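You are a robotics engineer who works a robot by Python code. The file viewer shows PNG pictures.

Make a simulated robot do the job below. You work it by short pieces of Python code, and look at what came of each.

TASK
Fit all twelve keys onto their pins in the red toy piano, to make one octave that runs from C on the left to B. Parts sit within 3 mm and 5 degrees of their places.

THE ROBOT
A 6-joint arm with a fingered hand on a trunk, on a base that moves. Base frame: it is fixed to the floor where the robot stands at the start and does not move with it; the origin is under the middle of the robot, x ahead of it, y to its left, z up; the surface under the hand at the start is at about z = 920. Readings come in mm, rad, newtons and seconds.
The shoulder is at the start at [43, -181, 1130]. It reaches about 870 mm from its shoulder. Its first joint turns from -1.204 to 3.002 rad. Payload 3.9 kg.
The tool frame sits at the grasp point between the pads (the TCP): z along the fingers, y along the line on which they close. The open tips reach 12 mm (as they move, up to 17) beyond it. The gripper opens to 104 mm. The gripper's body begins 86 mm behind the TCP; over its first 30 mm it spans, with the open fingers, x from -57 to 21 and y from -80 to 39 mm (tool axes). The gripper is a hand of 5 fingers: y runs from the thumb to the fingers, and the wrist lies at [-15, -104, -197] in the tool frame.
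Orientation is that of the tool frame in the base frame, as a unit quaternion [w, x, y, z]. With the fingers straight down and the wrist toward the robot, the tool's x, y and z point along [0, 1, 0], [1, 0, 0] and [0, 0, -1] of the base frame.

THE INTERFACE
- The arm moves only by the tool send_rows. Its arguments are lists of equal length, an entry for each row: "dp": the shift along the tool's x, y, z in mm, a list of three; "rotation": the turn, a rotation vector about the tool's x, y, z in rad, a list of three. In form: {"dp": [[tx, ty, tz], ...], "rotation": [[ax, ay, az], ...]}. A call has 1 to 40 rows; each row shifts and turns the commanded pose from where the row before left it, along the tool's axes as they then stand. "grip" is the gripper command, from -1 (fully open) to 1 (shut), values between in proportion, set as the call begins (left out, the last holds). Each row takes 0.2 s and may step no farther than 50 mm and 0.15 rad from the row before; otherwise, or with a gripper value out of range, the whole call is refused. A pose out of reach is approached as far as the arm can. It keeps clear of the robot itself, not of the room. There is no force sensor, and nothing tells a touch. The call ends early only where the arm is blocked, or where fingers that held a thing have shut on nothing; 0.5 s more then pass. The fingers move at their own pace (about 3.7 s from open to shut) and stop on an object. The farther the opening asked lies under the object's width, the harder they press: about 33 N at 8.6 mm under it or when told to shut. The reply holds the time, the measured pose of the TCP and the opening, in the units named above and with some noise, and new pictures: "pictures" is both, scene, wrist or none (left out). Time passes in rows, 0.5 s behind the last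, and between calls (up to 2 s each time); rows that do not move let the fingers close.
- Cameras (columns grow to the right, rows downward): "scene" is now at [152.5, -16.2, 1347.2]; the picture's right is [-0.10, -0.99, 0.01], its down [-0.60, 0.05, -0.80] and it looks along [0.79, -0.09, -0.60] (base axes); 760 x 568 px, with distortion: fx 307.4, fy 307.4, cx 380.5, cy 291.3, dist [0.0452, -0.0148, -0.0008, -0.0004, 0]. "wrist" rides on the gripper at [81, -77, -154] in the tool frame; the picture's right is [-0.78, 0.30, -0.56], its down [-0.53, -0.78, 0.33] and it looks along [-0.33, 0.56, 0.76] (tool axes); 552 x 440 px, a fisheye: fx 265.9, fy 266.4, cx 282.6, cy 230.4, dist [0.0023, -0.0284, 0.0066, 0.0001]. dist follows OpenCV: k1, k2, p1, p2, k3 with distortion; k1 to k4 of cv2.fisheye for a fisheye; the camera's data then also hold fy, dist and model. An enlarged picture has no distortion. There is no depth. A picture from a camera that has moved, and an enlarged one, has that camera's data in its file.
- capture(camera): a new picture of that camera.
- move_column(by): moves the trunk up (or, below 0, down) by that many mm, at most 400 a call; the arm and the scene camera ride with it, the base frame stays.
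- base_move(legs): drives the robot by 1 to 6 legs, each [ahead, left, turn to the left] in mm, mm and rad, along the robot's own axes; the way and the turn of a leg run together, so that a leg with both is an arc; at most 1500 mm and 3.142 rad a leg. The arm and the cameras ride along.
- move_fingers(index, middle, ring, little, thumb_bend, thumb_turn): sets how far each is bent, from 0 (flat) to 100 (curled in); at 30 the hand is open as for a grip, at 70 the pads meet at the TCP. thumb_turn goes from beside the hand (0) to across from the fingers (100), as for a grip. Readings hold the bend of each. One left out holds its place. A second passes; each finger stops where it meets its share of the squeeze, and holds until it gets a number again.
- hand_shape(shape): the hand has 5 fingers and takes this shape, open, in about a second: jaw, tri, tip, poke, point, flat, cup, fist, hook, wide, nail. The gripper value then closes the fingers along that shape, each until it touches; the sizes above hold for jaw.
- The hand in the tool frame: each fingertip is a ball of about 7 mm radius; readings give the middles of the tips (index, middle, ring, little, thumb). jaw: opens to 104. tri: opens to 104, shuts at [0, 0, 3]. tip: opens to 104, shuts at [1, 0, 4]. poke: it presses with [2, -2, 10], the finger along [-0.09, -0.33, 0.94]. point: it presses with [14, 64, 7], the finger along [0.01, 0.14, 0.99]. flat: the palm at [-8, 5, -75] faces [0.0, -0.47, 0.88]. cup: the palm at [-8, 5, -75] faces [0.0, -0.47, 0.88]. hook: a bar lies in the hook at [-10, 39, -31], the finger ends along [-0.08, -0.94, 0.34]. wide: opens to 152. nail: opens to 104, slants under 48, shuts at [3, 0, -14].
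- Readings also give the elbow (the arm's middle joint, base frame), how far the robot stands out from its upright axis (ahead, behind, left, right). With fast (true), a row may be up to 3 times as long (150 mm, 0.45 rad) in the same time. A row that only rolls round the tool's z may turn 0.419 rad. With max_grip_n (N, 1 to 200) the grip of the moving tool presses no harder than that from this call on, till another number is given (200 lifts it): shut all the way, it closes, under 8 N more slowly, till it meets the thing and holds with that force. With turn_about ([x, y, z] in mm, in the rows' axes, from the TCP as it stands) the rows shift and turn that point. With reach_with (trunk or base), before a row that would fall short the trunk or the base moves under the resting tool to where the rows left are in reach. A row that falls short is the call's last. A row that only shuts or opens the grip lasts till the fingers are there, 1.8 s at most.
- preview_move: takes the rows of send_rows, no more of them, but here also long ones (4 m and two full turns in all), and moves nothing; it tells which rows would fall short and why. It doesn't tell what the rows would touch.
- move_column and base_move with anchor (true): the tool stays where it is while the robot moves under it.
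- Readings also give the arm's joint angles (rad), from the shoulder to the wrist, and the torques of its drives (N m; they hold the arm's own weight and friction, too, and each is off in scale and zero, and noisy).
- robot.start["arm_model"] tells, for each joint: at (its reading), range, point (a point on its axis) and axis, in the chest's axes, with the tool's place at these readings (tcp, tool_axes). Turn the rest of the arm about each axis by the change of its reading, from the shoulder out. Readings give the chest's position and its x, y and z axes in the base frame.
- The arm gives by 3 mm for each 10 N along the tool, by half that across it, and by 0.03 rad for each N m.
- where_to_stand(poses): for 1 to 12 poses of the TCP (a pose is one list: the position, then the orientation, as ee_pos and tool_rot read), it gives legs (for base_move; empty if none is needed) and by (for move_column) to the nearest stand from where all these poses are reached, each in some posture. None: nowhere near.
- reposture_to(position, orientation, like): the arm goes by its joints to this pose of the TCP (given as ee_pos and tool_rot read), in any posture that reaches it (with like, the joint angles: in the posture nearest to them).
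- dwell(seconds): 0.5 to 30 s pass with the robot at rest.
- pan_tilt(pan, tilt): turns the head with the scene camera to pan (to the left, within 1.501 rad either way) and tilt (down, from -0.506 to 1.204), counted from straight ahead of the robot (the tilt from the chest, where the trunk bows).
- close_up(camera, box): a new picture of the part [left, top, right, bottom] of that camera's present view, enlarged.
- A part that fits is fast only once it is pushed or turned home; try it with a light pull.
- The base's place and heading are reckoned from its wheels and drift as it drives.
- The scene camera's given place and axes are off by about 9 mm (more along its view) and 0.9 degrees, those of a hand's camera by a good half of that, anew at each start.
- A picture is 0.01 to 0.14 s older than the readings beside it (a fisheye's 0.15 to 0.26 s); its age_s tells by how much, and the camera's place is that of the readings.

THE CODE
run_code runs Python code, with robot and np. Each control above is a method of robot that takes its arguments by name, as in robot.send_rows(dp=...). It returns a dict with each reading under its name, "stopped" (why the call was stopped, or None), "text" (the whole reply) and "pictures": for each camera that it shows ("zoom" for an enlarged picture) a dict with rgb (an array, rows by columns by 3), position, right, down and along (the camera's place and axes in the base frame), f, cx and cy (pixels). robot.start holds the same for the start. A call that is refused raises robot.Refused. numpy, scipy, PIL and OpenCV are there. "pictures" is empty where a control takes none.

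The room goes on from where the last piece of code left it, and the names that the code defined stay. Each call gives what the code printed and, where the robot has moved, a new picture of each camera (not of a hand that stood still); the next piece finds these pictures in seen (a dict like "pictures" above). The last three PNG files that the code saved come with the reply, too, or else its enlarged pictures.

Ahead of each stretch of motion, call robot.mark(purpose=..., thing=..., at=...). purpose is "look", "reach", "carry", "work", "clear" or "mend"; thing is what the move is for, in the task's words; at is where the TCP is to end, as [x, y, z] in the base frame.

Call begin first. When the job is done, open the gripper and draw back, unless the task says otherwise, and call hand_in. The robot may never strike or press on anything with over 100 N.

Request:
begin()

```text
The code runs in /workdir/runs/start0.
time: 0.0
ee_pos: [307.0, -576.2, 1249.6]
tool_rot: [0.0, 0.707, 0.707, 0.0]
grip_width: 103.9
shape: jaw
bend: [30.0, 30.0, 30.0, 30.0, 30.0, 97.0]
fingertips: [[5.8, 58.5, 2.9], [-10.8, 59.3, 4.3], [-27.5, 59.5, 0.0], [-42.7, 57.0, -19.3], [0.8, -58.9, 2.5]]
joint angles: [0.845, 1.948, 0.0, 1.552, 1.944, -1.651, -0.021]
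joint torques: [1.59, 10.04, -0.17, -0.98, -0.63, 0.94, -0.03]
elbow: [-14.3, -487.9, 1242.7]
trunk travel left (down, up): [-239.0, 218.0]
robot x, y, heading: [-0.4, 1.2, 0.003]
stands out: [384.0, 284.0, 284.0, 638.0]
chest position: [4.1, -6.2, 1133.9]
chest axes: [[0.9921, 0.0006, -0.1251], [0.0, 1.0, 0.0043], [0.1251, -0.0043, 0.9921]]
head pan, tilt: [-0.101, 0.518]
at 0 s; pictures: scene, wrist
```

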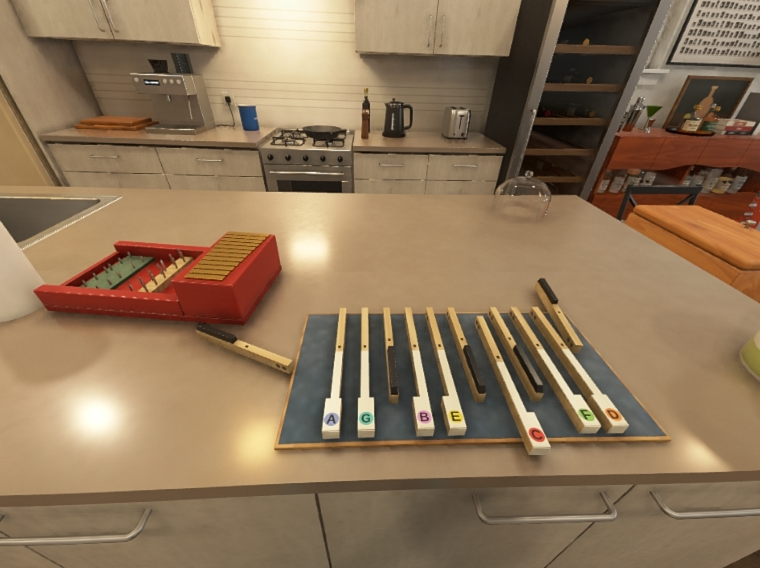

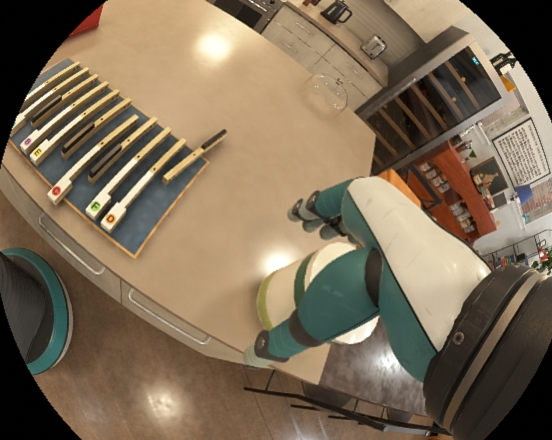

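```python
from PIL import Image
import json
s=robot.start
print({k:v for k,v in s.items() if k not in ('pictures','text')})
for c,p in s['pictures'].items():
    print(c,{k:v for k,v in p.items() if k!='rgb'})
r=robot.close_up(camera='scene',box=[20,200,300,350])
z1=r['pictures']['zoom']
print({k:v for k,v in z1.items() if k!='rgb'}, z1['rgb'].shape)
Image.fromarray(z1['rgb']).save('z1.png')
r=robot.close_up(camera='scene',box=[290,270,660,470])
z2=r['pictures']['zoom']
Image.fromarray(z2['rgb']).save('z2.png')
r=robot.close_up(camera='scene',box=[70,230,210,310])
z3=r['pictures']['zoom']
Image.fromarray(z3['rgb']).save('z3.png')
```

```text
{'stopped': None, 'time': 0.0, 'ee_pos': [307.0, -576.2, 1249.6], 'tool_rot': [0.0, 0.707, 0.707, 0.0], 'grip_width': 103.9, 'shape': 'jaw', 'bend': [30.0, 30.0, 30.0, 30.0, 30.0, 97.0], 'fingertips': [[5.8, 58.5, 2.9], [-10.8, 59.3, 4.3], [-27.5, 59.5, 0.0], [-42.7, 57.0, -19.3], [0.8, -58.9, 2.5]], 'joint angles': [0.845, 1.948, 0.0, 1.552, 1.944, -1.651, -0.021], 'joint torques': [1.59, 10.04, -0.17, -0.98, -0.63, 0.94, -0.03], 'elbow': [-14.3, -487.9, 1242.7], 'trunk travel left (down, up)': [-239.0, 218.0], 'robot x, y, heading': [-0.4, 1.2, 0.003], 'stands out': [384.0, 284.0, 284.0, 638.0], 'chest position': [4.1, -6.2, 1133.9], 'chest axes': [[0.9921, 0.0006, -0.1251], [0.0, 1.0, 0.0043], [0.1251, -0.0043, 0.9921]], 'head pan, tilt': [-0.101, 0.518], 'arm_model': {'at': [0.84509, 1.94866, 0.0, 1.55142, 1.9443, -1.65126, -0.02025], 'range': [[-1.15192, 2.96706], [-0.40143, 2.56563], [0.0, 0.0], [0.03491, 2.51327], [-2.86234, 2.86234], [-2.00713, 2.00713], [-3.00197, 3.00197]], 'point': [[39.6, -106.7, 1.5], [39.5, -176.4, 1.8], [12.1, -268.5, 26.5], [-32.2, -483.5, 106.5], [23.0, -512.7, 186.5], [157.6, -577.5, 341.3], [196.0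, -577.9, 301.8]], 'axis': [[-0.0005, -1.0, 0.0043], [-0.6635, -0.0029, -0.7482], [0.0, 0.0, 0.0], [-0.6952, 0.372, 0.6151], [0.658, -0.0152, 0.7529], [-0.0158, -0.9999, -0.0063], [0.6975, -0.0065, -0.7165]], 'slides': [False, False, False, False, False, False, False], 'tcp': [286.1, -564.1, 158.6], 'tool_axes': [[0.0013, 1.0, -0.0078], [0.992, -0.0003, 0.1258], [0.1258, -0.0079, -0.992]]}}
scene {'position': array([ 152.5,  -16.2, 1347.2]), 'right': array([-0.101 , -0.9949,  0.0084]), 'down': array([-0.5983,  0.054 , -0.7994]), 'along': array([ 0.7949, -0.0858, -0.6007]), 'f': 307.4, 'cx': 380.5, 'cy': 291.3, 'fy': 307.4, 'dist': array([ 0.0452, -0.0148, -0.0008, -0.0004,  0.    ]), 'model': 'radial', 'age_s': 0.04}
wrist {'position': array([ 230.9, -493.8, 1404.4]), 'right': array([ 0.2951, -0.7769,  0.5562]), 'down': array([-0.7767, -0.534 , -0.3339]), 'along': array([ 0.5564, -0.3335, -0.761 ]), 'f': 265.9, 'cx': 282.6, 'cy': 230.4, 'fy': 266.4, 'dist': array([ 0.0023, -0.0284,  0.0066,  0.0001]), 'model': 'fisheye', 'age_s': 0.179}
{'position': array([ 152.5,  -16.2, 1347.2]), 'right': array([-0.101 , -0.9949,  0.0084]), 'down': array([-0.5983,  0.054 , -0.7994]), 'along': array([ 0.7949, -0.0858, -0.6007]), 'f': 870.2, 'cx': 986.0, 'cy': 329.6, 'age_s': 0.04} (568, 760, 3)
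at 0 s; pictures: z1.png, z2.png, z3.png
```

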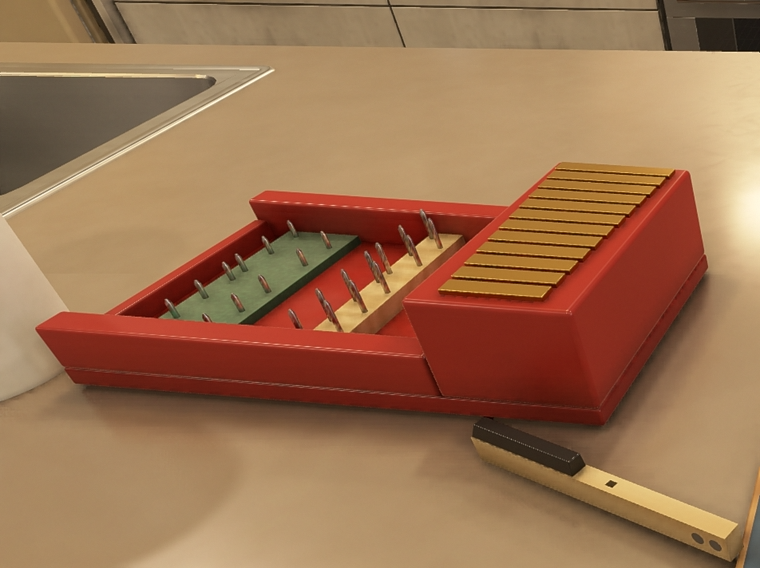

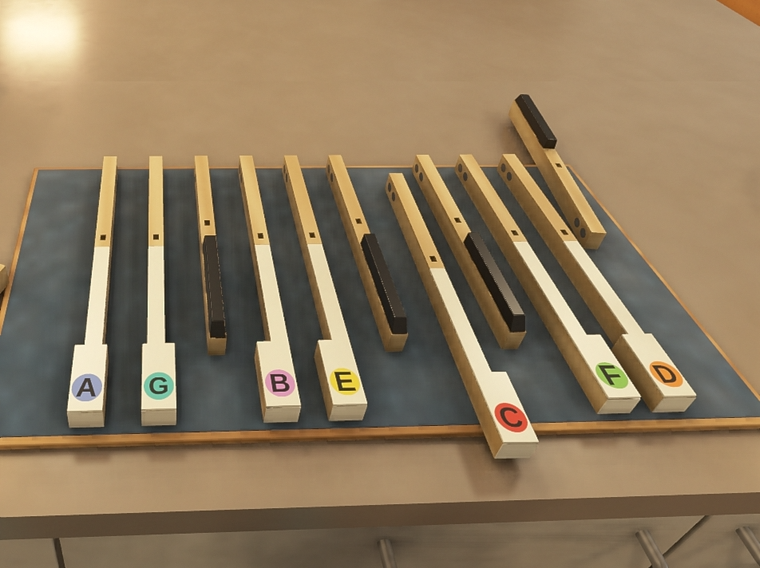

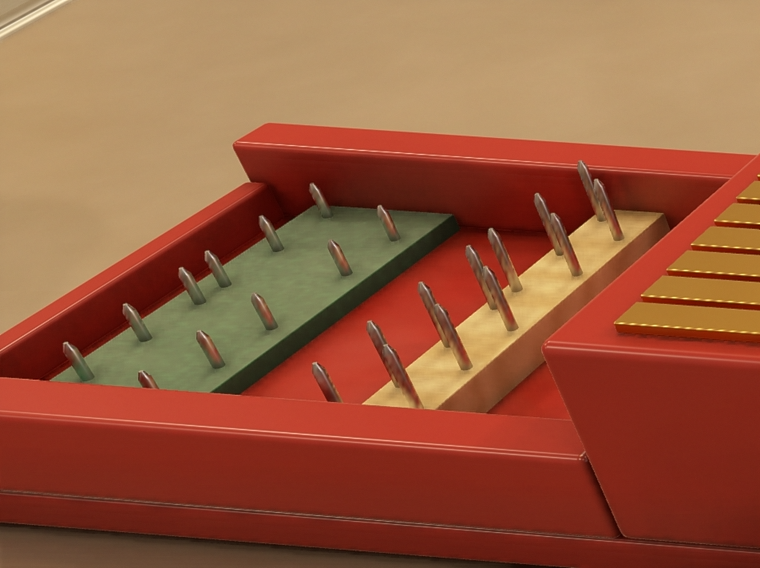

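```python
import cv2
from scipy.spatial.transform import Rotation as Rot
np.set_printoptions(precision=2,suppress=True,linewidth=160)
def Rc(p): return np.array([p['right'],p['down'],p['along']]).T
def Kmat(p): return np.array([[p['f'],0,p['cx']],[0,p.get('fy',p['f']),p['cy']],[0,0,1.]])
def ray(p,uv):
    uv=np.array(uv,float).reshape(-1,1,2)
    m=p.get('model')
    if m=='fisheye': n=cv2.fisheye.undistortPoints(uv,Kmat(p),np.array(p['dist'],float))
    elif m=='radial': n=cv2.undistortPoints(uv,Kmat(p),np.array(p['dist'],float))
    else: n=cv2.undistortPoints(uv,Kmat(p),None)
    n=n.reshape(-1,2); d=np.c_[n,np.ones(len(n))]@Rc(p).T
    return d/np.linalg.norm(d,axis=1)[:,None]
def onz(p,uv,z):
    d=ray(p,uv); o=np.array(p['position'])
    return np.squeeze(o+d*((z-o[2])/d[:,2])[:,None])
def proj(p,X):
    X=np.array(X,float).reshape(-1,3); c=(X-p['position'])@Rc(p)
    m=p.get('model')
    if m=='fisheye': uv,_=cv2.fisheye.projectPoints(c.reshape(-1,1,3),np.zeros(3),np.zeros(3),Kmat(p),np.array(p['dist'],float))
    else: uv,_=cv2.projectPoints(c.reshape(-1,1,3),np.zeros(3),np.zeros(3),Kmat(p),np.array(p['dist'],float) if m=='radial' else None)
    return uv.reshape(-1,2)
def zoom(cam,box,name=None):
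    z=robot.close_up(camera=cam,box=[int(b) for b in box])['pictures']['zoom']
    if name: Image.fromarray(z['rgb']).save(name)
    return z
sc=s['pictures']['scene']
print('mat',onz(sc,[[277,449],[670,440],[307,314],[565,313]],920))
print('edge',onz(sc,[[0,497],[380,482],[759,470]],920))
print('piano bottom',onz(z1,[[77,385],[603,424],[707,268]],920))
print('keys',onz(z2,[[110,157],[103,237],[86,410],[156,157],[156,237],[158,410],[510,155],[565,231],[680,397]],940))
print('white',onz(sc,[[0,321],[45,300]],920))
za=zoom('scene',[310,300,450,445],'z1.png')
zb=zoom('scene',[170,290,320,390],'z2.png')
zc=zoom('scene',[460,265,640,460],'z3.png')
```

```text
mat [[ 375.2    98.95  920.  ]
 [ 338.05 -444.05  920.  ]
 [ 652.85   84.12  920.  ]
 [ 606.99 -456.28  920.  ]]
edge [[ 351.91  415.18  920.  ]
 [ 320.54  -36.3   920.  ]
 [ 290.44 -525.79  920.  ]]
piano bottom [[710.34 602.83 920.  ]
 [631.21 205.05 920.  ]
 [831.92 162.99 920.  ]]
keys [[ 641.02    8.21  940.  ]
 [ 535.84   14.53  940.  ]
 [ 382.97   24.94  940.  ]
 [ 636.93  -36.62  940.  ]
 [ 531.65  -30.23  940.  ]
 [ 378.41  -22.24  940.  ]
 [ 608.07 -385.98  940.  ]
 [ 505.68 -382.41  940.  ]
 [ 353.59 -373.61  940.  ]]
white [[687.32 673.79 920.  ]
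 [750.33 637.02 920.  ]]
at 0 s; pictures: z1.png, z2.png, z3.png
```

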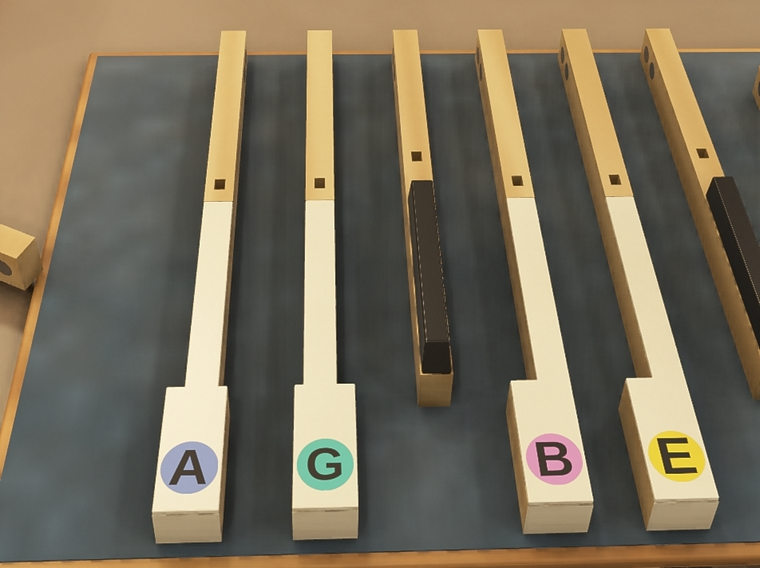

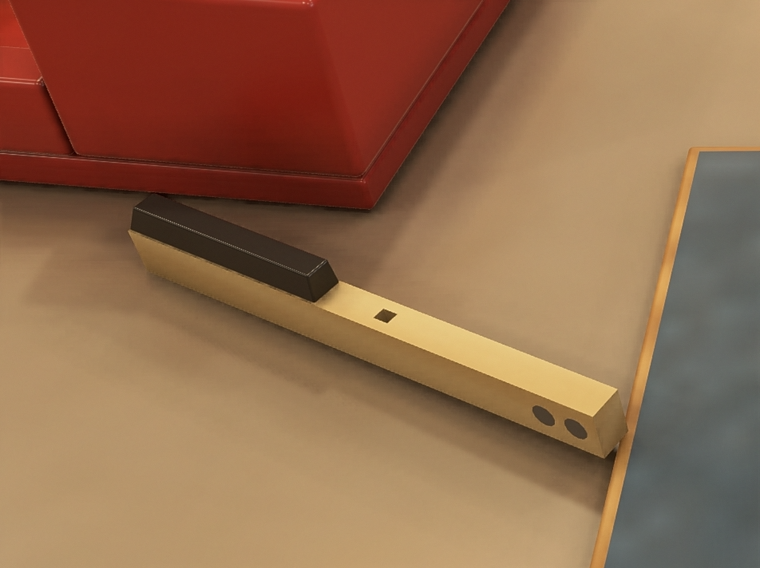

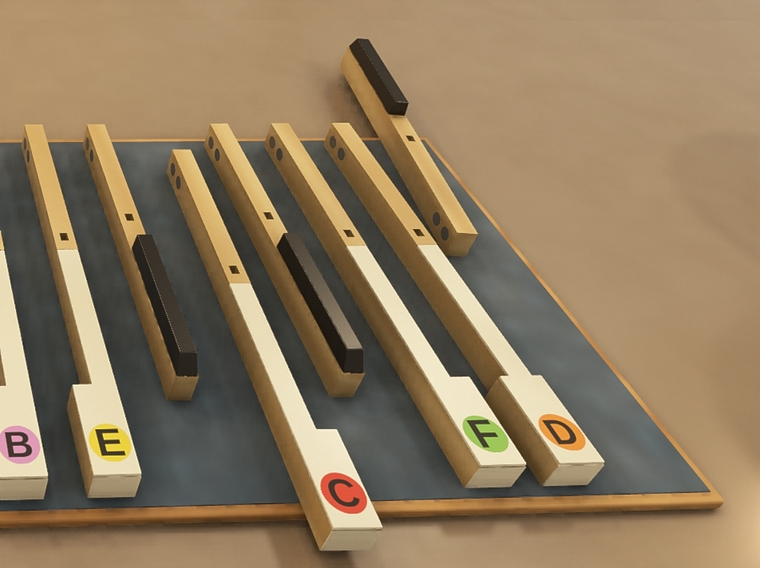

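```python
def height_at(p,uv,xy):
    d=ray(p,uv)[0]; o=np.array(p['position'])
    t=np.dot(np.array(xy)-o[:2],d[:2])/np.dot(d[:2],d[:2])
    return o+t*d
A=onz(z1,[77,385],920);B=onz(z1,[603,424],920);C=onz(z1,[707,268],920)
print(height_at(z1,[37,328],A[:2]),height_at(z1,[66,368],A[:2]))
print(height_at(z1,[571,313],B[:2]),height_at(z1,[600,410],B[:2]))
print(height_at(z1,[688,171],C[:2]))
print('box front corner',onz(z1,[[403,301],[556,163]],1020))
for zz in (940,945,950,955):
    print(zz,'bal',onz(z3,[[603,220],[618,238],[560,255],[576,275],[516,290],[466,368]],zz))
    print('front',onz(z3,[[327,216],[277,250],[225,286],[199,303],[144,340],[88,379],[395,239],[346,275]],zz))
za=zoom('scene',[80,235,160,295],'z1.png')
zb=zoom('scene',[130,240,210,300],'z2.png')
zc=zoom('scene',[0,190,130,330],'z3.png')
```

```text
[712.32 601.04 971.34] [711.25 602.01 935.54]
[ 632.75  201.67 1015.91] [631.68 204.02 932.85]
[ 832.35  161.32 1015.52]
box front corner [[ 650.15  310.39 1020.  ]
 [ 847.27  270.21 1020.  ]]
940 bal [[870.78 405.75 940.  ]
 [854.41 393.19 940.  ]
 [842.1  412.35 940.  ]
 [824.97 398.99 940.  ]
 [815.12 418.97 940.  ]
 [758.64 413.81 940.  ]]
front [[884.92 528.12 940.  ]
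 [856.9  534.45 940.  ]
 [828.94 540.38 940.  ]
 [816.36 543.65 940.  ]
 [790.1  549.82 940.  ]
 [763.99 555.19 940.  ]
 [861.96 488.78 940.  ]
 [833.44 494.91 940.  ]]
945 bal [[861.96 400.57 945.  ]
 [845.79 388.16 945.  ]
 [833.63 407.08 945.  ]
 [816.71 393.89 945.  ]
 [806.98 413.62 945.  ]
 [751.2  408.53 945.  ]]
front [[875.93 521.43 945.  ]
 [848.26 527.69 945.  ]
 [820.63 533.55 945.  ]
 [808.21 536.78 945.  ]
 [782.27 542.87 945.  ]
 [756.48 548.18 945.  ]
 [853.25 482.58 945.  ]
 [825.08 488.63 945.  ]]
950 bal [[853.14 395.39 950.  ]
 [837.17 383.14 950.  ]
 [825.16 401.82 950.  ]
 [808.45 388.8  950.  ]
 [798.85 408.28 950.  ]
 [743.75 403.25 950.  ]]
front [[866.94 514.75 950.  ]
 [839.61 520.93 950.  ]
 [812.32 526.72 950.  ]
 [800.05 529.9  950.  ]
 [774.44 535.92 950.  ]
 [748.97 541.16 950.  ]
 [844.53 476.38 950.  ]
 [816.72 482.35 950.  ]]
955 bal [[844.32 390.21 955.  ]
 [828.55 378.11 955.  ]
 [816.69 396.56 955.  ]
 [800.2  383.7  955.  ]
 [790.71 402.94 955.  ]
 [736.31 397.97 955.  ]]
front [[857.94 508.07 955.  ]
 [830.96 514.17 955.  ]
 [804.02 519.88 955.  ]
 [791.9  523.03 955.  ]
 [766.62 528.97 955.  ]
 [741.47 534.15 955.  ]
 [835.82 470.18 955.  ]
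 [808.36 476.08 955.  ]]
at 0 s; pictures: z1.png, z2.png, z3.png
```

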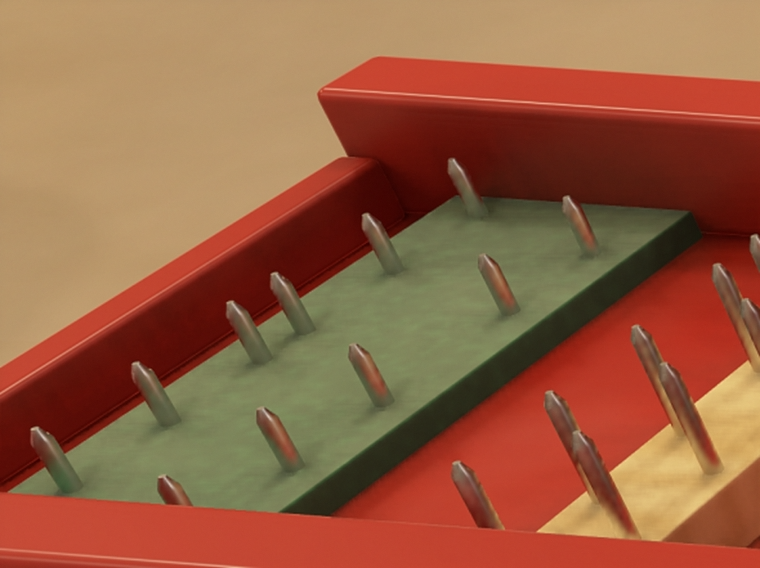

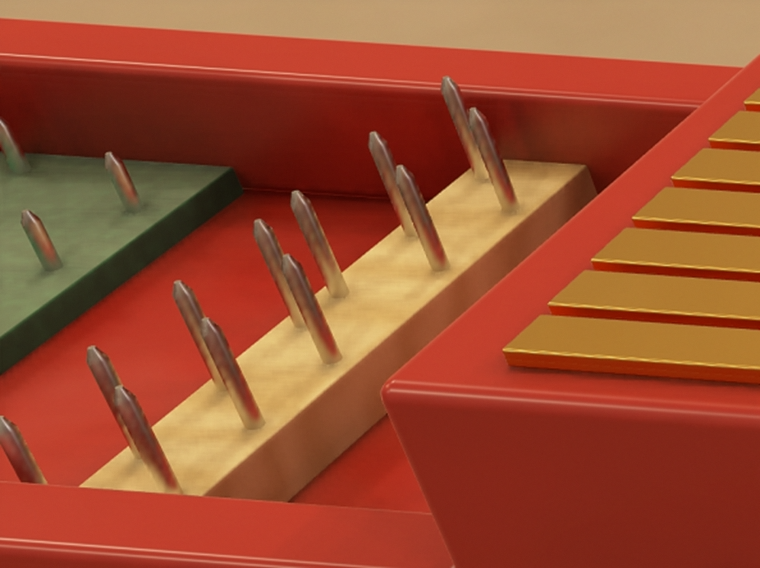

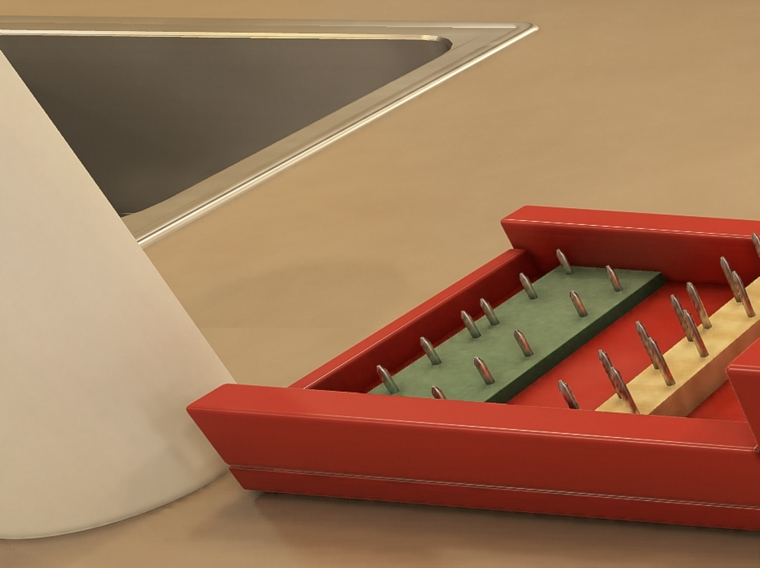

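```python
def quat(R):
    q=Rot.from_matrix(R).as_quat(); return [float(q[3]),float(q[0]),float(q[1]),float(q[2])]
def q2R(q): return Rot.from_quat([q[1],q[2],q[3],q[0]]).as_matrix()
def Rdown(ax):  # tool x along direction with heading ax (rad)
    x=np.array([np.cos(ax),np.sin(ax),0]); z=np.array([0,0,-1.]); return np.array([x,np.cross(z,x),z]).T
def P(p,R): return [float(v) for v in p]+quat(R)
ap=np.arctan2(.981,.195); am=np.pi-0.06
poses={'pC':P([862,450,975],Rdown(ap)),'pCh':P([862,450,1060],Rdown(ap)),'pB':P([712,480,975],Rdown(ap)),
 'A':P([490,17,935],Rdown(am)),'D':P([460,-380,935],Rdown(am)),'E':P([470,-170,935],Rdown(am)),
 'kR':P([660,-440,950],Rdown(-0.1)),'kRr':P([660,-440,950],Rdown(np.pi-0.1)),'kL':P([590,240,950],Rdown(1.1))}
for k in poses:
    r=robot.where_to_stand(poses=[poses[k]]); print(k,r['text'])
for ks in (['pC','pCh','pB','A'],['pC','pCh','pB','E'],['pC','pCh','pB','A','D'],['pB','A','D'],['pB','kRr']):
    r=robot.where_to_stand(poses=[poses[k] for k in ks]); print(ks,r['text'])
```

```text
pC legs: [[75.0, 375.0, 0.0], [0.0, 0.0, 1.047]]
by: 0.0
pCh legs: [[75.0, 450.0, 0.0], [0.0, 0.0, 1.047]]
by: 0.0
pB legs: [[75.0, 375.0, 0.0], [0.0, 0.0, 0.262]]
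by: 0.0
A legs: []
by: 100.0
D legs: []
by: 0.0
E legs: []
by: 100.0
kR legs: [[0.0, -150.0, 0.0], [0.0, 0.0, 0.524]]
by: -100.0
kRr legs: [[0.0, -375.0, 0.0], [0.0, 0.0, 0.524]]
by: -100.0
kL legs: [[0.0, 150.0, 0.0], [0.0, 0.0, 0.524]]
by: 0.0
['pC', 'pCh', 'pB', 'A'] legs: None
by: None
['pC', 'pCh', 'pB', 'E'] legs: None
by: None
['pC', 'pCh', 'pB', 'A', 'D'] legs: None
by: None
['pB', 'A', 'D'] legs: None
by: None
['pB', 'kRr'] legs: None
by: None
at 0 s; pictures: scene, wrist
```

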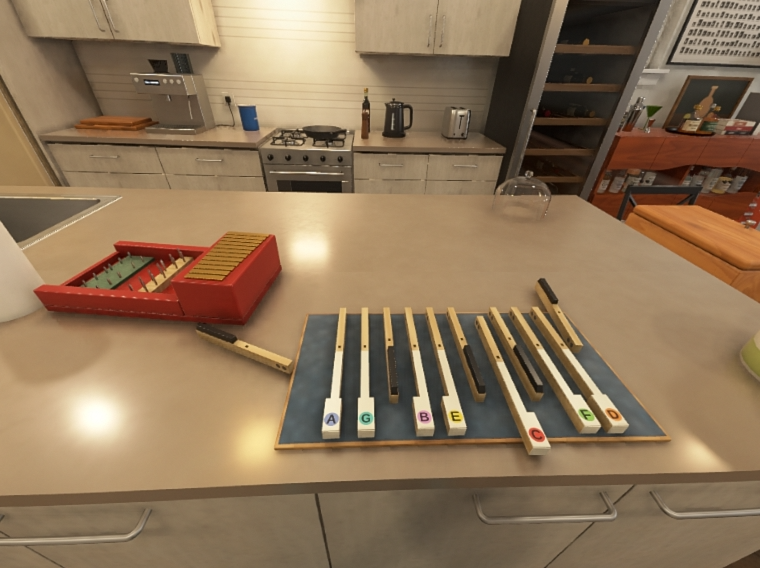

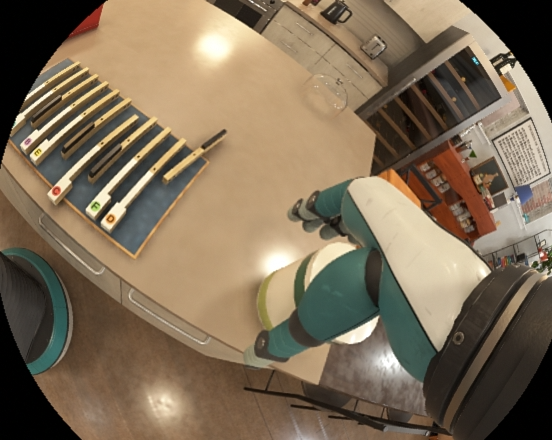

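```python
from scipy.optimize import least_squares
AM=s['arm_model']; q_at=np.array(AM['at']); rng=np.array(AM['range']); JP=np.array(AM['point']); JA=np.array(AM['axis'])
act=[0,1,3,4,5,6]
def fk(q,pts=False):
    R=np.eye(3); t=np.zeros(3); out=[]
    for i in act:
        out.append(R@JP[i]+t)
        Ri=Rot.from_rotvec(JA[i]/np.linalg.norm(JA[i])*(q[i]-q_at[i])).as_matrix()
        t=t+R@(JP[i]-Ri@JP[i]); R=R@Ri
    res=(R@np.array(AM['tcp'])+t, R@np.array(AM['tool_axes']).T)
    return res+(np.array(out),) if pts else res
def Rz(a): return Rot.from_rotvec([0,0,a]).as_matrix()
CH0=np.array(s['chest position']); CR0=np.array(s['chest axes']).T
def chest(st,dz=0): return Rz(st[2])@CH0+[st[0],st[1],dz], Rz(st[2])@CR0
def ik(p,R,st,dz=0,q0=None,ch=None):
    cp,cR=chest(st,dz) if ch is None else ch
    pl=cR.T@(np.array(p)-cp); Rl=cR.T@R
    q0=q_at if q0 is None else q0
    def f(x):
        q=np.zeros(7); q[act]=x; a,b=fk(q)
        return np.r_[a-pl,200*Rot.from_matrix(Rl.T@b).as_rotvec()]
    r=least_squares(f,np.clip(q0[act],rng[act,0]+1e-3,rng[act,1]-1e-3),bounds=(rng[act,0],rng[act,1]),max_nfev=60)
    q=np.zeros(7); q[act]=r.x
    return q,np.linalg.norm(r.fun),(cR@fk(q,True)[2].T).T+cp
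print(CR0@fk(np.array(s['joint angles']))[0]+CH0)
for st in ([0,0,0],[0,0,0.5],[20,150,0.6],[30,300,0.7],[40,450,0.7],[40,550,0.7]):
    print(st)
    for k,v in poses.items():
        q,e,pt=ik(v[:3],q2R(v[3:]),st); print('  ',k,q,round(e,1),'elbow',pt[2])
```

```text
[ 308.03 -570.71 1252.8 ]
[0, 0, 0]
   pC [ 1.55 -0.4   0.    0.13  2.86  0.38 -2.4 ] 288.8 elbow [ 349.23  -53.27 1114.8 ]
   pCh [ 1.71 -0.4   0.    0.13  0.75 -0.62 -0.01] 334.3 elbow [ 347.85  -53.27 1162.74]
   pB [ 1.61 -0.4   0.    0.03  1.1  -0.67 -0.33] 331.7 elbow [ 349.57  -53.27 1134.58]
   A [ 0.75 -0.4   0.    1.83  0.48 -2.01 -0.93] 72.6 elbow [245.63 -53.27 900.12]
   D [ 0.76  0.9   0.    1.67  1.68 -2.01 -1.01] 3.0 elbow [ 188.66 -442.54  982.47]
   E [ 0.7   0.44  0.    2.07  1.43 -2.01 -0.61] 27.2 elbow [ 232.5  -322.55  895.27]
   kR [ 1.49  0.17  0.    0.36 -0.61 -1.66  1.43] 0.0 elbow [ 368.99 -237.8  1092.23]
   kRr [ 1.62  0.46  0.    0.33  0.66 -1.81 -1.74] 50.4 elbow [ 341.09 -330.22 1137.58]
   kL [ 1.74 -0.4   0.    0.03  0.31 -1.32  0.72] 208.1 elbow [ 346.57  -53.27 1173.01]
[0, 0, 0.5]
   pC [ 1.58 -0.3   0.    0.05 -0.74 -0.71  1.29] 170.3 elbow [ 357.22   98.93 1124.19]
   pCh [-0.5   2.57  0.    1.57  0.35  0.15  3.  ] 419.4 elbow [ 376.63 -207.65 1336.96]
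   pB [-0.44  2.57  0.    1.88  0.27 -0.01  3.  ] 412.1 elbow [ 364.33 -214.36 1348.83]
   A [ 0.57  0.65  0.    2.28  1.31 -1.87 -0.19] 0.0 elbow [ 345.62 -246.64  905.19]
   D [-0.11  1.7   0.    0.92  2.54 -1.87 -1.64] 96.2 elbow [ 317.   -409.05 1163.3 ]
   E [ 0.12  1.74  0.    2.01  2.19 -1.21 -0.73] 63.3 elbow [ 308.46 -411.41 1184.99]
   kR [ 0.88  0.93  0.    1.09 -0.03 -2.01  1.44] 11.6 elbow [ 391.12 -295.77 1005.47]
   kRr [ 1.48  1.1   0.    0.4   0.85 -1.99 -1.76] 19.9 elbow [ 401.18 -325.18 1126.92]
   kL [-0.45  2.57  0.    2.14  0.39 -0.31  3.  ] 201.0 elbow [ 366.8  -213.01 1346.57]
[20, 150, 0.6]
   pC [-0.73  2.57  0.    1.38  0.27  0.06  3.  ] 225.6 elbow [ 449.61    4.35 1290.07]
   pCh [-0.63  2.57  0.    1.38  0.26  0.1   3.  ] 224.6 elbow [ 435.6    -5.24 1311.93]
   pB [-0.54  2.57  0.    1.8   0.24 -0.12  3.  ] 220.6 elbow [ 421.4   -14.95 1330.23]
   A [ 0.14  1.73  0.    2.05  2.12 -1.23 -0.57] 81.3 elbow [ 367.53 -229.54 1182.13]
   D [-0.58  1.63  0.    0.11  2.72 -2.01 -2.24] 51.5 elbow [ 374.1  -229.34 1124.39]
   E [-0.22  1.7   0.    0.89  2.65 -1.9  -1.62] 135.2 elbow [ 379.56 -222.8  1160.51]
   kR [ 0.34  1.44  0.    0.85  0.69 -1.65  1.51] 6.6 elbow [ 375.96 -225.34 1094.83]
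   kRr [ 0.74  1.53  0.    0.44  1.52 -1.77 -1.92] 77.0 elbow [ 371.58 -231.41 1137.48]
   kL [-0.37  2.57  0.    2.35  0.9  -0.75  2.71] 73.3 elbow [ 391.01  -35.75 1360.35]
[30, 300, 0.7]
   pC [-0.75  2.57  0.    1.47  0.99 -0.31  2.26] 82.9 elbow [ 474.39  199.98 1285.51]
   pCh [-0.58  2.57  0.    1.53  1.13 -0.36  2.08] 94.5 elbow [ 452.13  181.23 1321.92]
   pB [-0.5   2.57  0.    1.95  0.85 -0.5   2.48] 79.9 elbow [ 439.65  170.71 1337.81]
   A [-0.43  1.71  0.    0.7   2.85 -1.97 -1.72] 152.4 elbow [ 430.36  -29.85 1153.86]
   D [ 1.72  1.78  0.    0.14  0.33 -2.01 -2.48] 63.3 elbow [ 336.07 -104.1  1158.11]
   E [-0.74  1.57  0.    0.09  2.86 -2.01 -2.19] 92.2 elbow [ 409.48  -51.78 1107.86]
   kR [-0.47  1.59  0.    0.25  1.49 -1.01  1.25] 41.4 elbow [ 415.2   -46.91 1117.44]
   kRr [ 1.32  1.63  0.    0.16  0.79 -1.58 -2.27] 159.6 elbow [ 387.53  -69.43 1165.37]
   kL [-0.05  1.83  0.    2.47  1.04 -1.61  2.16] 0.0 elbow [ 420.74  -28.17 1207.51]
[40, 450, 0.7]
   pC [ 1.2   0.45  0.    1.04 -0.11 -1.6   0.52] 0.0 elbow [ 494.84  405.54 1013.71]
   pCh [-0.54  2.57  0.    1.36  1.9  -0.65  1.26] 17.4 elbow [ 456.06  326.11 1329.97]
   pB [-0.37  2.5   0.    2.02  1.31 -0.79  1.99] 0.0 elbow [ 435.66  286.04 1348.62]
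   A [-0.69  1.61  0.    0.19  2.86 -2.01 -2.1 ] 103.3 elbow [ 426.77  104.69 1117.07]
   D [ 1.76  1.86  0.    0.17  0.21 -1.72 -2.63] 155.2 elbow [ 322.56   34.21 1153.57]
   E [ 1.51  1.75  0.    0.03  0.57 -2.01 -2.43] 32.0 elbow [ 360.9    55.7  1170.03]
   kR [-1.15  1.49  0.    0.24  1.97 -0.58  1.34] 127.9 elbow [ 391.52   75.95 1094.07]
   kRr [ 1.73  1.69  0.    0.15  0.34 -1.34 -2.44] 245.7 elbow [ 370.43   60.23 1158.48]
   kL [ 0.04  1.55  0.    2.29  0.96 -2.01  1.82] 90.9 elbow [ 426.51  104.2  1121.86]
[40, 550, 0.7]
   pC [ 1.06  0.69  0.    1.18  0.13 -1.62  0.48] 0.0 elbow [ 497.4   422.65 1002.64]
   pCh [-0.46  2.4   0.    1.3   1.89 -0.76  1.05] 0.0 elbow [ 457.75  369.75 1315.81]
   pB [-0.06  1.88  0.    2.09  1.07 -1.23  1.65] 0.0 elbow [ 430.65  228.38 1224.05]
   A [ 1.58  1.65  0.    0.03  0.56 -2.01 -2.28] 53.1 elbow [ 387.36  172.37 1162.41]
   D [ 1.8   1.89  0.    0.17  0.14 -1.49 -2.7 ] 219.7 elbow [ 312.68  129.8  1148.92]
   E [ 1.76  1.8   0.    0.17  0.28 -1.95 -2.52] 88.2 elbow [ 339.76  142.37 1155.14]
   kR [-1.15  1.4   0.    0.26  1.72 -0.4   1.55] 197.4 elbow [ 365.72  159.45 1084.89]
   kRr [ 1.85  1.73  0.    0.14  0.2  -1.16 -2.53] 310.0 elbow [ 358.08  152.   1151.27]
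   kL [ 0.11  1.52  0.    1.88  0.98 -2.01  1.42] 148.5 elbow [ 426.43  204.72 1111.51]
at 0 s; pictures: none, as the robot has not moved
```

```python
JAn=JA/np.maximum(np.linalg.norm(JA,axis=1),1e-9)[:,None]
TA=Rot.from_matrix(np.array(AM['tool_axes']).T).as_matrix(); TCP0=np.array(AM['tcp'])
def fkb(Q): # N x 6
    N=len(Q); R=np.tile(np.eye(3),(N,1,1)); t=np.zeros((N,3)); ps=[];axs=[]
    for k,i in enumerate(act):
        ps.append(R@JP[i]+t); axs.append(R@JAn[i])
        Ri=Rot.from_rotvec(JAn[i][None]*(Q[:,k]-q_at[i])[:,None]).as_matrix()
        t=t+np.einsum('nij,nj->ni',R,JP[i]-Ri@JP[i]); R=R@Ri
    return R@TCP0+t,R@TA,np.stack(ps,1),np.stack(axs,1)
lo,hi=rng[act,0],rng[act,1]
def ikb(pl,Rl,Q0,it=40):
    Q=Q0.copy()
    for _ in range(it):
        p,R,ps,ax=fkb(Q)
        e=np.c_[pl-p,200*Rot.from_matrix(Rl@R.transpose(0,2,1)).as_rotvec()]
        J=np.concatenate([np.cross(ax,p[:,None]-ps),200*ax],2).transpose(0,2,1)
        dq=np.linalg.solve(J.transpose(0,2,1)@J+100*np.eye(6),(J.transpose(0,2,1)@e[...,None]))[...,0]
        dq*=np.minimum(1,0.3/np.maximum(np.abs(dq).max(1),1e-9))[:,None]
        Q=np.clip(Q+dq,lo,hi)
    p,R,ps,ax=fkb(Q)
    e=np.c_[pl-p,200*Rot.from_matrix(Rl@R.transpose(0,2,1)).as_rotvec()]
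    return Q,np.linalg.norm(e,axis=1),ps
def scan(pose,sts,seed=[0.8,0.9,1.3,0.8,-1.5,0]):
    cs=[chest(st[:3],st[3]) for st in sts]; cp=np.array([c[0] for c in cs]); cR=np.array([c[1] for c in cs])
    pl=np.einsum('nji,nj->ni',cR,np.array(pose[:3])-cp); Rl=cR.transpose(0,2,1)@q2R(pose[3:])
    Q,e,ps=ikb(pl,Rl,np.tile(seed,(len(sts),1)).astype(float))
    el=np.einsum('nij,nj->ni',cR,ps[:,2])+cp
    m=np.minimum(Q-lo,hi-Q); m[:,2]=np.minimum(m[:,2],Q[:,2]-0.3)
    return Q,e,el,m.min(1)
ys=np.arange(-300,751,75); hs=np.arange(-0.2,1.31,0.15)
for dz in (100,200):
  print('dz',dz,'headings',hs)
  sts=[(20+0.062*y,y,h,dz) for y in ys for h in hs]
  res={k:scan(poses[k],sts) for k in ('pC','pB','A','E','D')}
  for i,y in enumerate(ys):
    print('%5d'%y,' '.join(''.join((k[-1].lower() if k[0]=='p' else k) if (res[k][1][i*len(hs)+j]<1 and res[k][3][i*len(hs)+j]>0.05) else '.' for k in res) for j in range(len(hs))))
```

```text
dz 100 headings [-0.2  -0.05  0.1   0.25  0.4   0.55  0.7   0.85  1.    1.15  1.3 ]
 -300 ..... ..... ..... ....D ....D ..... ..AE. ..AE. ..A.. ..A.. .....
 -225 ..... ..... ..... ....D ..... ..AE. ..AE. ..A.. ..A.. ..... .....
 -150 ..... ..... ....D ..... ...E. ...E. ..A.. ..A.. ..... ..... .....
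  -75 ..... ..... ....D ...E. ...E. ..A.. ..A.. ..... ..... ..... .....
    0 ..... ....D ...ED ...E. ..... ..A.. ..... ..... ..... ..... .....
   75 ..... ..... ...ED ..... ..A.. ..... ..... ..... .b... .b... .b...
  150 ..... ...E. ...ED ..A.. ..... ..... .b... .b... .b... .b... cb...
  225 ..... ...E. ..AE. ..A.. ..... .b... .b... .b... cb... cb... cb...
  300 ..... ..... ..AE. ..... ..... .b... cb... cb... cb... cb... .....
  375 ..... ..A.. ..AE. ..... .b... cb... cb... cb... cb... c.... .....
  450 ..... ..... ..A.. .b... cb... cb... cb... cb... c.... ..... .....
  525 ..... ..... ..A.. cb... cb... cb... cb... c.... ..... ..... .....
  600 ..... ..... .b... cbA.. cbA.. cb... c.... ..... ..... ..... .....
  675 ..... .b... .b... cb... cb... c.... c.... ..... ..... ..... .....
  750 .b... .b... .b... cb... cb... c.... ..... ..... ..... ..... .....
dz 200 headings [-0.2  -0.05  0.1   0.25  0.4   0.55  0.7   0.85  1.    1.15  1.3 ]
 -300 ..... ..... ....D ....D ...ED ...ED ..AE. ..AE. ..A.. ..A.. ..A..
 -225 ..... ..... ....D ...ED ...ED ..AE. ..AE. ..A.. ..A.. ..A.. .....
 -150 ..... ....D ....D ...ED ..AE. ..AE. ..A.. ..A.. ..A.. ..... .....
  -75 ..... ....D ...ED ..AED ..AE. ..A.. ..A.. ..A.. ..... ..... .....
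    0 ..... ....D ..AED ..AED ..AE. ..A.. ..A.. ..... ..... ..... .....
   75 ..... ...ED ..AED ..AED ..A.. ..A.. ..... ..... ..... .b... .b...
  150 ..... ...ED ..AED ..AED ..A.D ..... ..... .b... .b... .b... .b...
  225 ..... ...E. ..AE. ..AE. ..... .b... .b... .b... .b... cb... cb...
  300 ..... ..AE. ..AE. ..AE. .b... .b... .b... cb... cb... cb... c....
  375 ..... ..AE. ..AE. ..AE. .b.E. .b... cb... cb... cb... c.... .....
  450 ..... ..A.. ..A.. .bA.. .b... cb... cb... cb... c.... ..... .....
  525 ..A.. ..A.. .bA.. .bA.. cb... cb... cb... cb... c.... ..... .....
  600 ..... .b... .b... cb... cb... cb... cb... c.... ..... ..... .....
  675 .b... .b... .b... cb... cb... cb... c.... ..... ..... ..... .....
  750 .b... .b... .b... cb... cb... c.... c.... ..... ..... ..... .....
at 0 s; pictures: none, as the robot has not moved
```

```python
import time,pickle
t0=time.time()
for i in range(3):
    r=robot.capture(camera='wrist'); p=r['pictures']['wrist']; print(r.keys() if i==0 else '',p['position'],p['along']*100,r.get('ee_pos'),r.get('time'))
print(time.time()-t0)
def zoomN(cam,box,n=2):
    zs=[zoom(cam,box) for _ in range(n)]
    z=dict(zs[0]); z['rgb']=np.mean([a['rgb'].astype(np.float32) for a in zs],0).round().astype(np.uint8)
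    for k in ('position','right','down','along'): z[k]=np.mean([a[k] for a in zs],0)
    z['cam']=cam; z['noise']=float(np.std(zs[0]['rgb'].astype(float)-zs[-1]['rgb']))
    return z
V0={}
for n,b in dict(pins=[78,228,205,323],box=[165,228,295,328],front=[25,235,152,330],kL=[180,300,307,395],k1=[300,300,490,450],k2=[450,270,680,460]).items():
    V0[n]=zoomN('scene',b); print(n,V0[n]['f'],V0[n]['noise'],time.time()-t0)
V0['full']=dict(robot.capture(camera='scene')['pictures']['scene'],cam='scene')
W0={}
W0['full']=dict(robot.capture(camera='wrist')['pictures']['wrist'],cam='wrist')
W0['keys']=zoomN('wrist',[30,90,240,245]); W0['fing']=zoomN('wrist',[270,175,370,255]); W0['thumb']=zoomN('wrist',[220,305,320,385])
for i,k in enumerate(('keys','fing','thumb')): Image.fromarray(W0[k]['rgb']).save(f'z{i+1}.png')
```

```text
dict_keys(['stopped', 'text', 'taken', 'pictures']) [ 230.9 -493.8 1404.4] [ 55.64 -33.35 -76.1 ] None None
 [ 230.9 -493.8 1404.4] [ 55.64 -33.35 -76.1 ] None None
 [ 230.9 -493.8 1404.4] [ 55.64 -33.35 -76.1 ] None None
1.4096825122833252
pins 1866.3 1.0849803813345698 2.391514539718628
box 1756.8 1.0823836105463174 3.248224973678589
front 1877.5 1.0858873273834924 4.105590343475342
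kL 1850.5 1.0861453072619713 5.095831394195557
k1 1176.9 1.0843430374716454 5.967336893081665
k2 929.6 1.0868220908692694 6.898412227630615
at 0 s; pictures: z1.png, z2.png, z3.png
```

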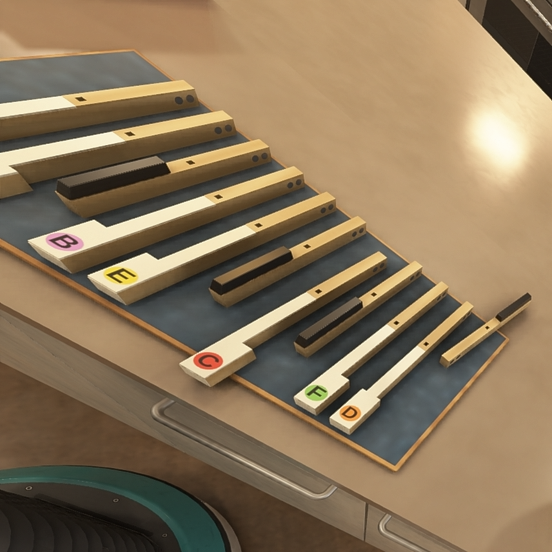

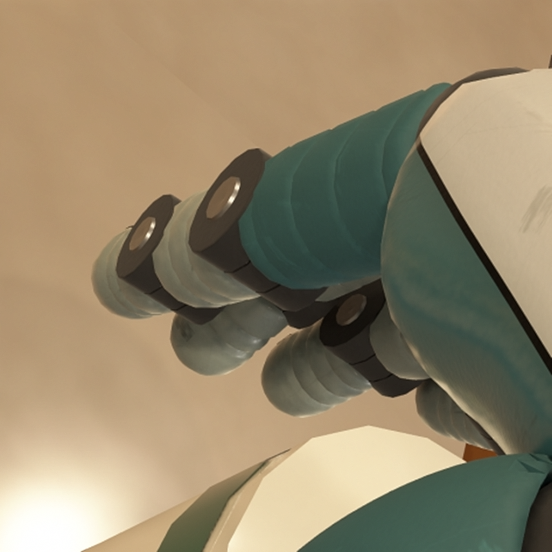

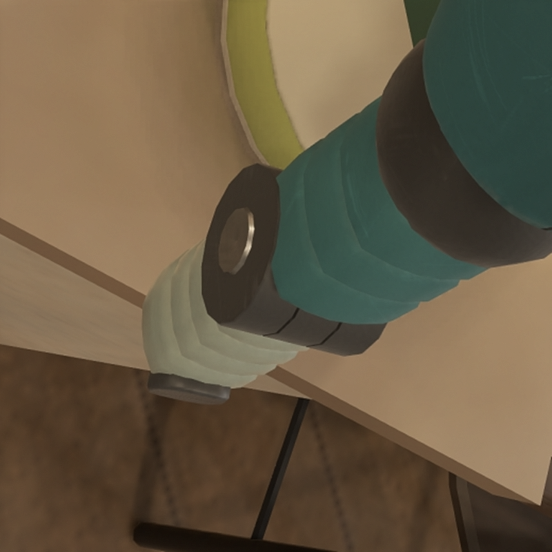

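```python
print({k:v for k,v in W0['keys'].items() if k!='rgb'})
W0['k1']=zoomN('wrist',[40,150,150,240]); W0['k2']=zoomN('wrist',[120,100,235,195]); W0['k3']=zoomN('wrist',[20,55,140,170])
def show(r):
    global last
    last=r
    print({k:r[k] for k in ('stopped','time','ee_pos','tool_rot','grip_width','joint angles','robot x, y, heading','chest position','elbow') if k in r})
robot.mark(purpose='reach',thing='C key',at=[440,-280,940])
r=robot.move_column(by=190,anchor=True); print(r['text'])
r=robot.pan_tilt(pan=0.1,tilt=0.8); print(r['text']); last=r
```

```text
{'position': array([ 230.9, -493.8, 1404.4]), 'right': array([ 0.3 , -0.78,  0.56]), 'down': array([-0.78, -0.53, -0.33]), 'along': array([ 0.56, -0.33, -0.76]), 'f': 337.3, 'cx': 606.4, 'cy': 429.9, 'age_s': 0.179, 'cam': 'wrist', 'noise': 4.305088723918151}
time: 1.4
ee_pos: [306.9, -576.1, 1249.1]
tool_rot: [-0.001, 0.707, 0.707, 0.001]
grip_width: 103.9
shape: jaw
bend: [30.0, 30.0, 30.0, 30.0, 30.0, 97.0]
fingertips: [[5.8, 58.5, 2.9], [-10.8, 59.3, 4.3], [-27.5, 59.5, 0.0], [-42.7, 57.0, -19.3], [0.8, -58.9, 2.5]]
joint angles: [1.058, 1.679, 0.0, 1.63, 1.695, -1.873, 0.059]
joint torques: [2.55, 8.68, -0.39, 0.41, -0.46, 1.11, -0.11]
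elbow: [25.5, -509.3, 1198.9]
out of reach, approached as far as the arm can: row 1
trunk travel left (down, up): [-261.0, 196.0]
robot x, y, heading: [-0.4, 1.2, 0.003]
stands out: [383.0, 284.0, 284.0, 637.0]
chest position: [-2.4, -5.0, 1156.3]
chest axes: [[0.9948, 0.0005, -0.1018], [0.0, 1.0, 0.0044], [0.1019, -0.0044, 0.9948]]
head pan, tilt: [-0.101, 0.518]
time: 2.6
ee_pos: [306.7, -576.3, 1249.1]
tool_rot: [-0.001, 0.707, 0.707, 0.001]
grip_width: 103.9
shape: jaw
bend: [30.0, 30.0, 30.0, 30.0, 30.0, 97.0]
fingertips: [[5.8, 58.5, 2.9], [-10.8, 59.3, 4.3], [-27.5, 59.5, 0.0], [-42.7, 57.0, -19.3], [0.8, -58.9, 2.5]]
joint angles: [1.056, 1.681, 0.0, 1.628, 1.696, -1.873, 0.059]
joint torques: [2.76, 8.1, -0.41, 0.59, -0.57, 0.96, -0.03]
elbow: [25.5, -513.1, 1201.4]
trunk travel left (down, up): [-261.0, 196.0]
robot x, y, heading: [-0.4, 1.2, 0.003]
stands out: [383.0, 284.0, 284.0, 638.0]
chest position: [-2.4, -5.0, 1156.3]
chest axes: [[0.9948, 0.0005, -0.1019], [0.0, 1.0, 0.0044], [0.1019, -0.0044, 0.9948]]
head pan, tilt: [0.099, 0.801]
at 3 s; pictures: scene, wrist, 052_zoom.png, 053_zoom.png, 054_zoom.png
```

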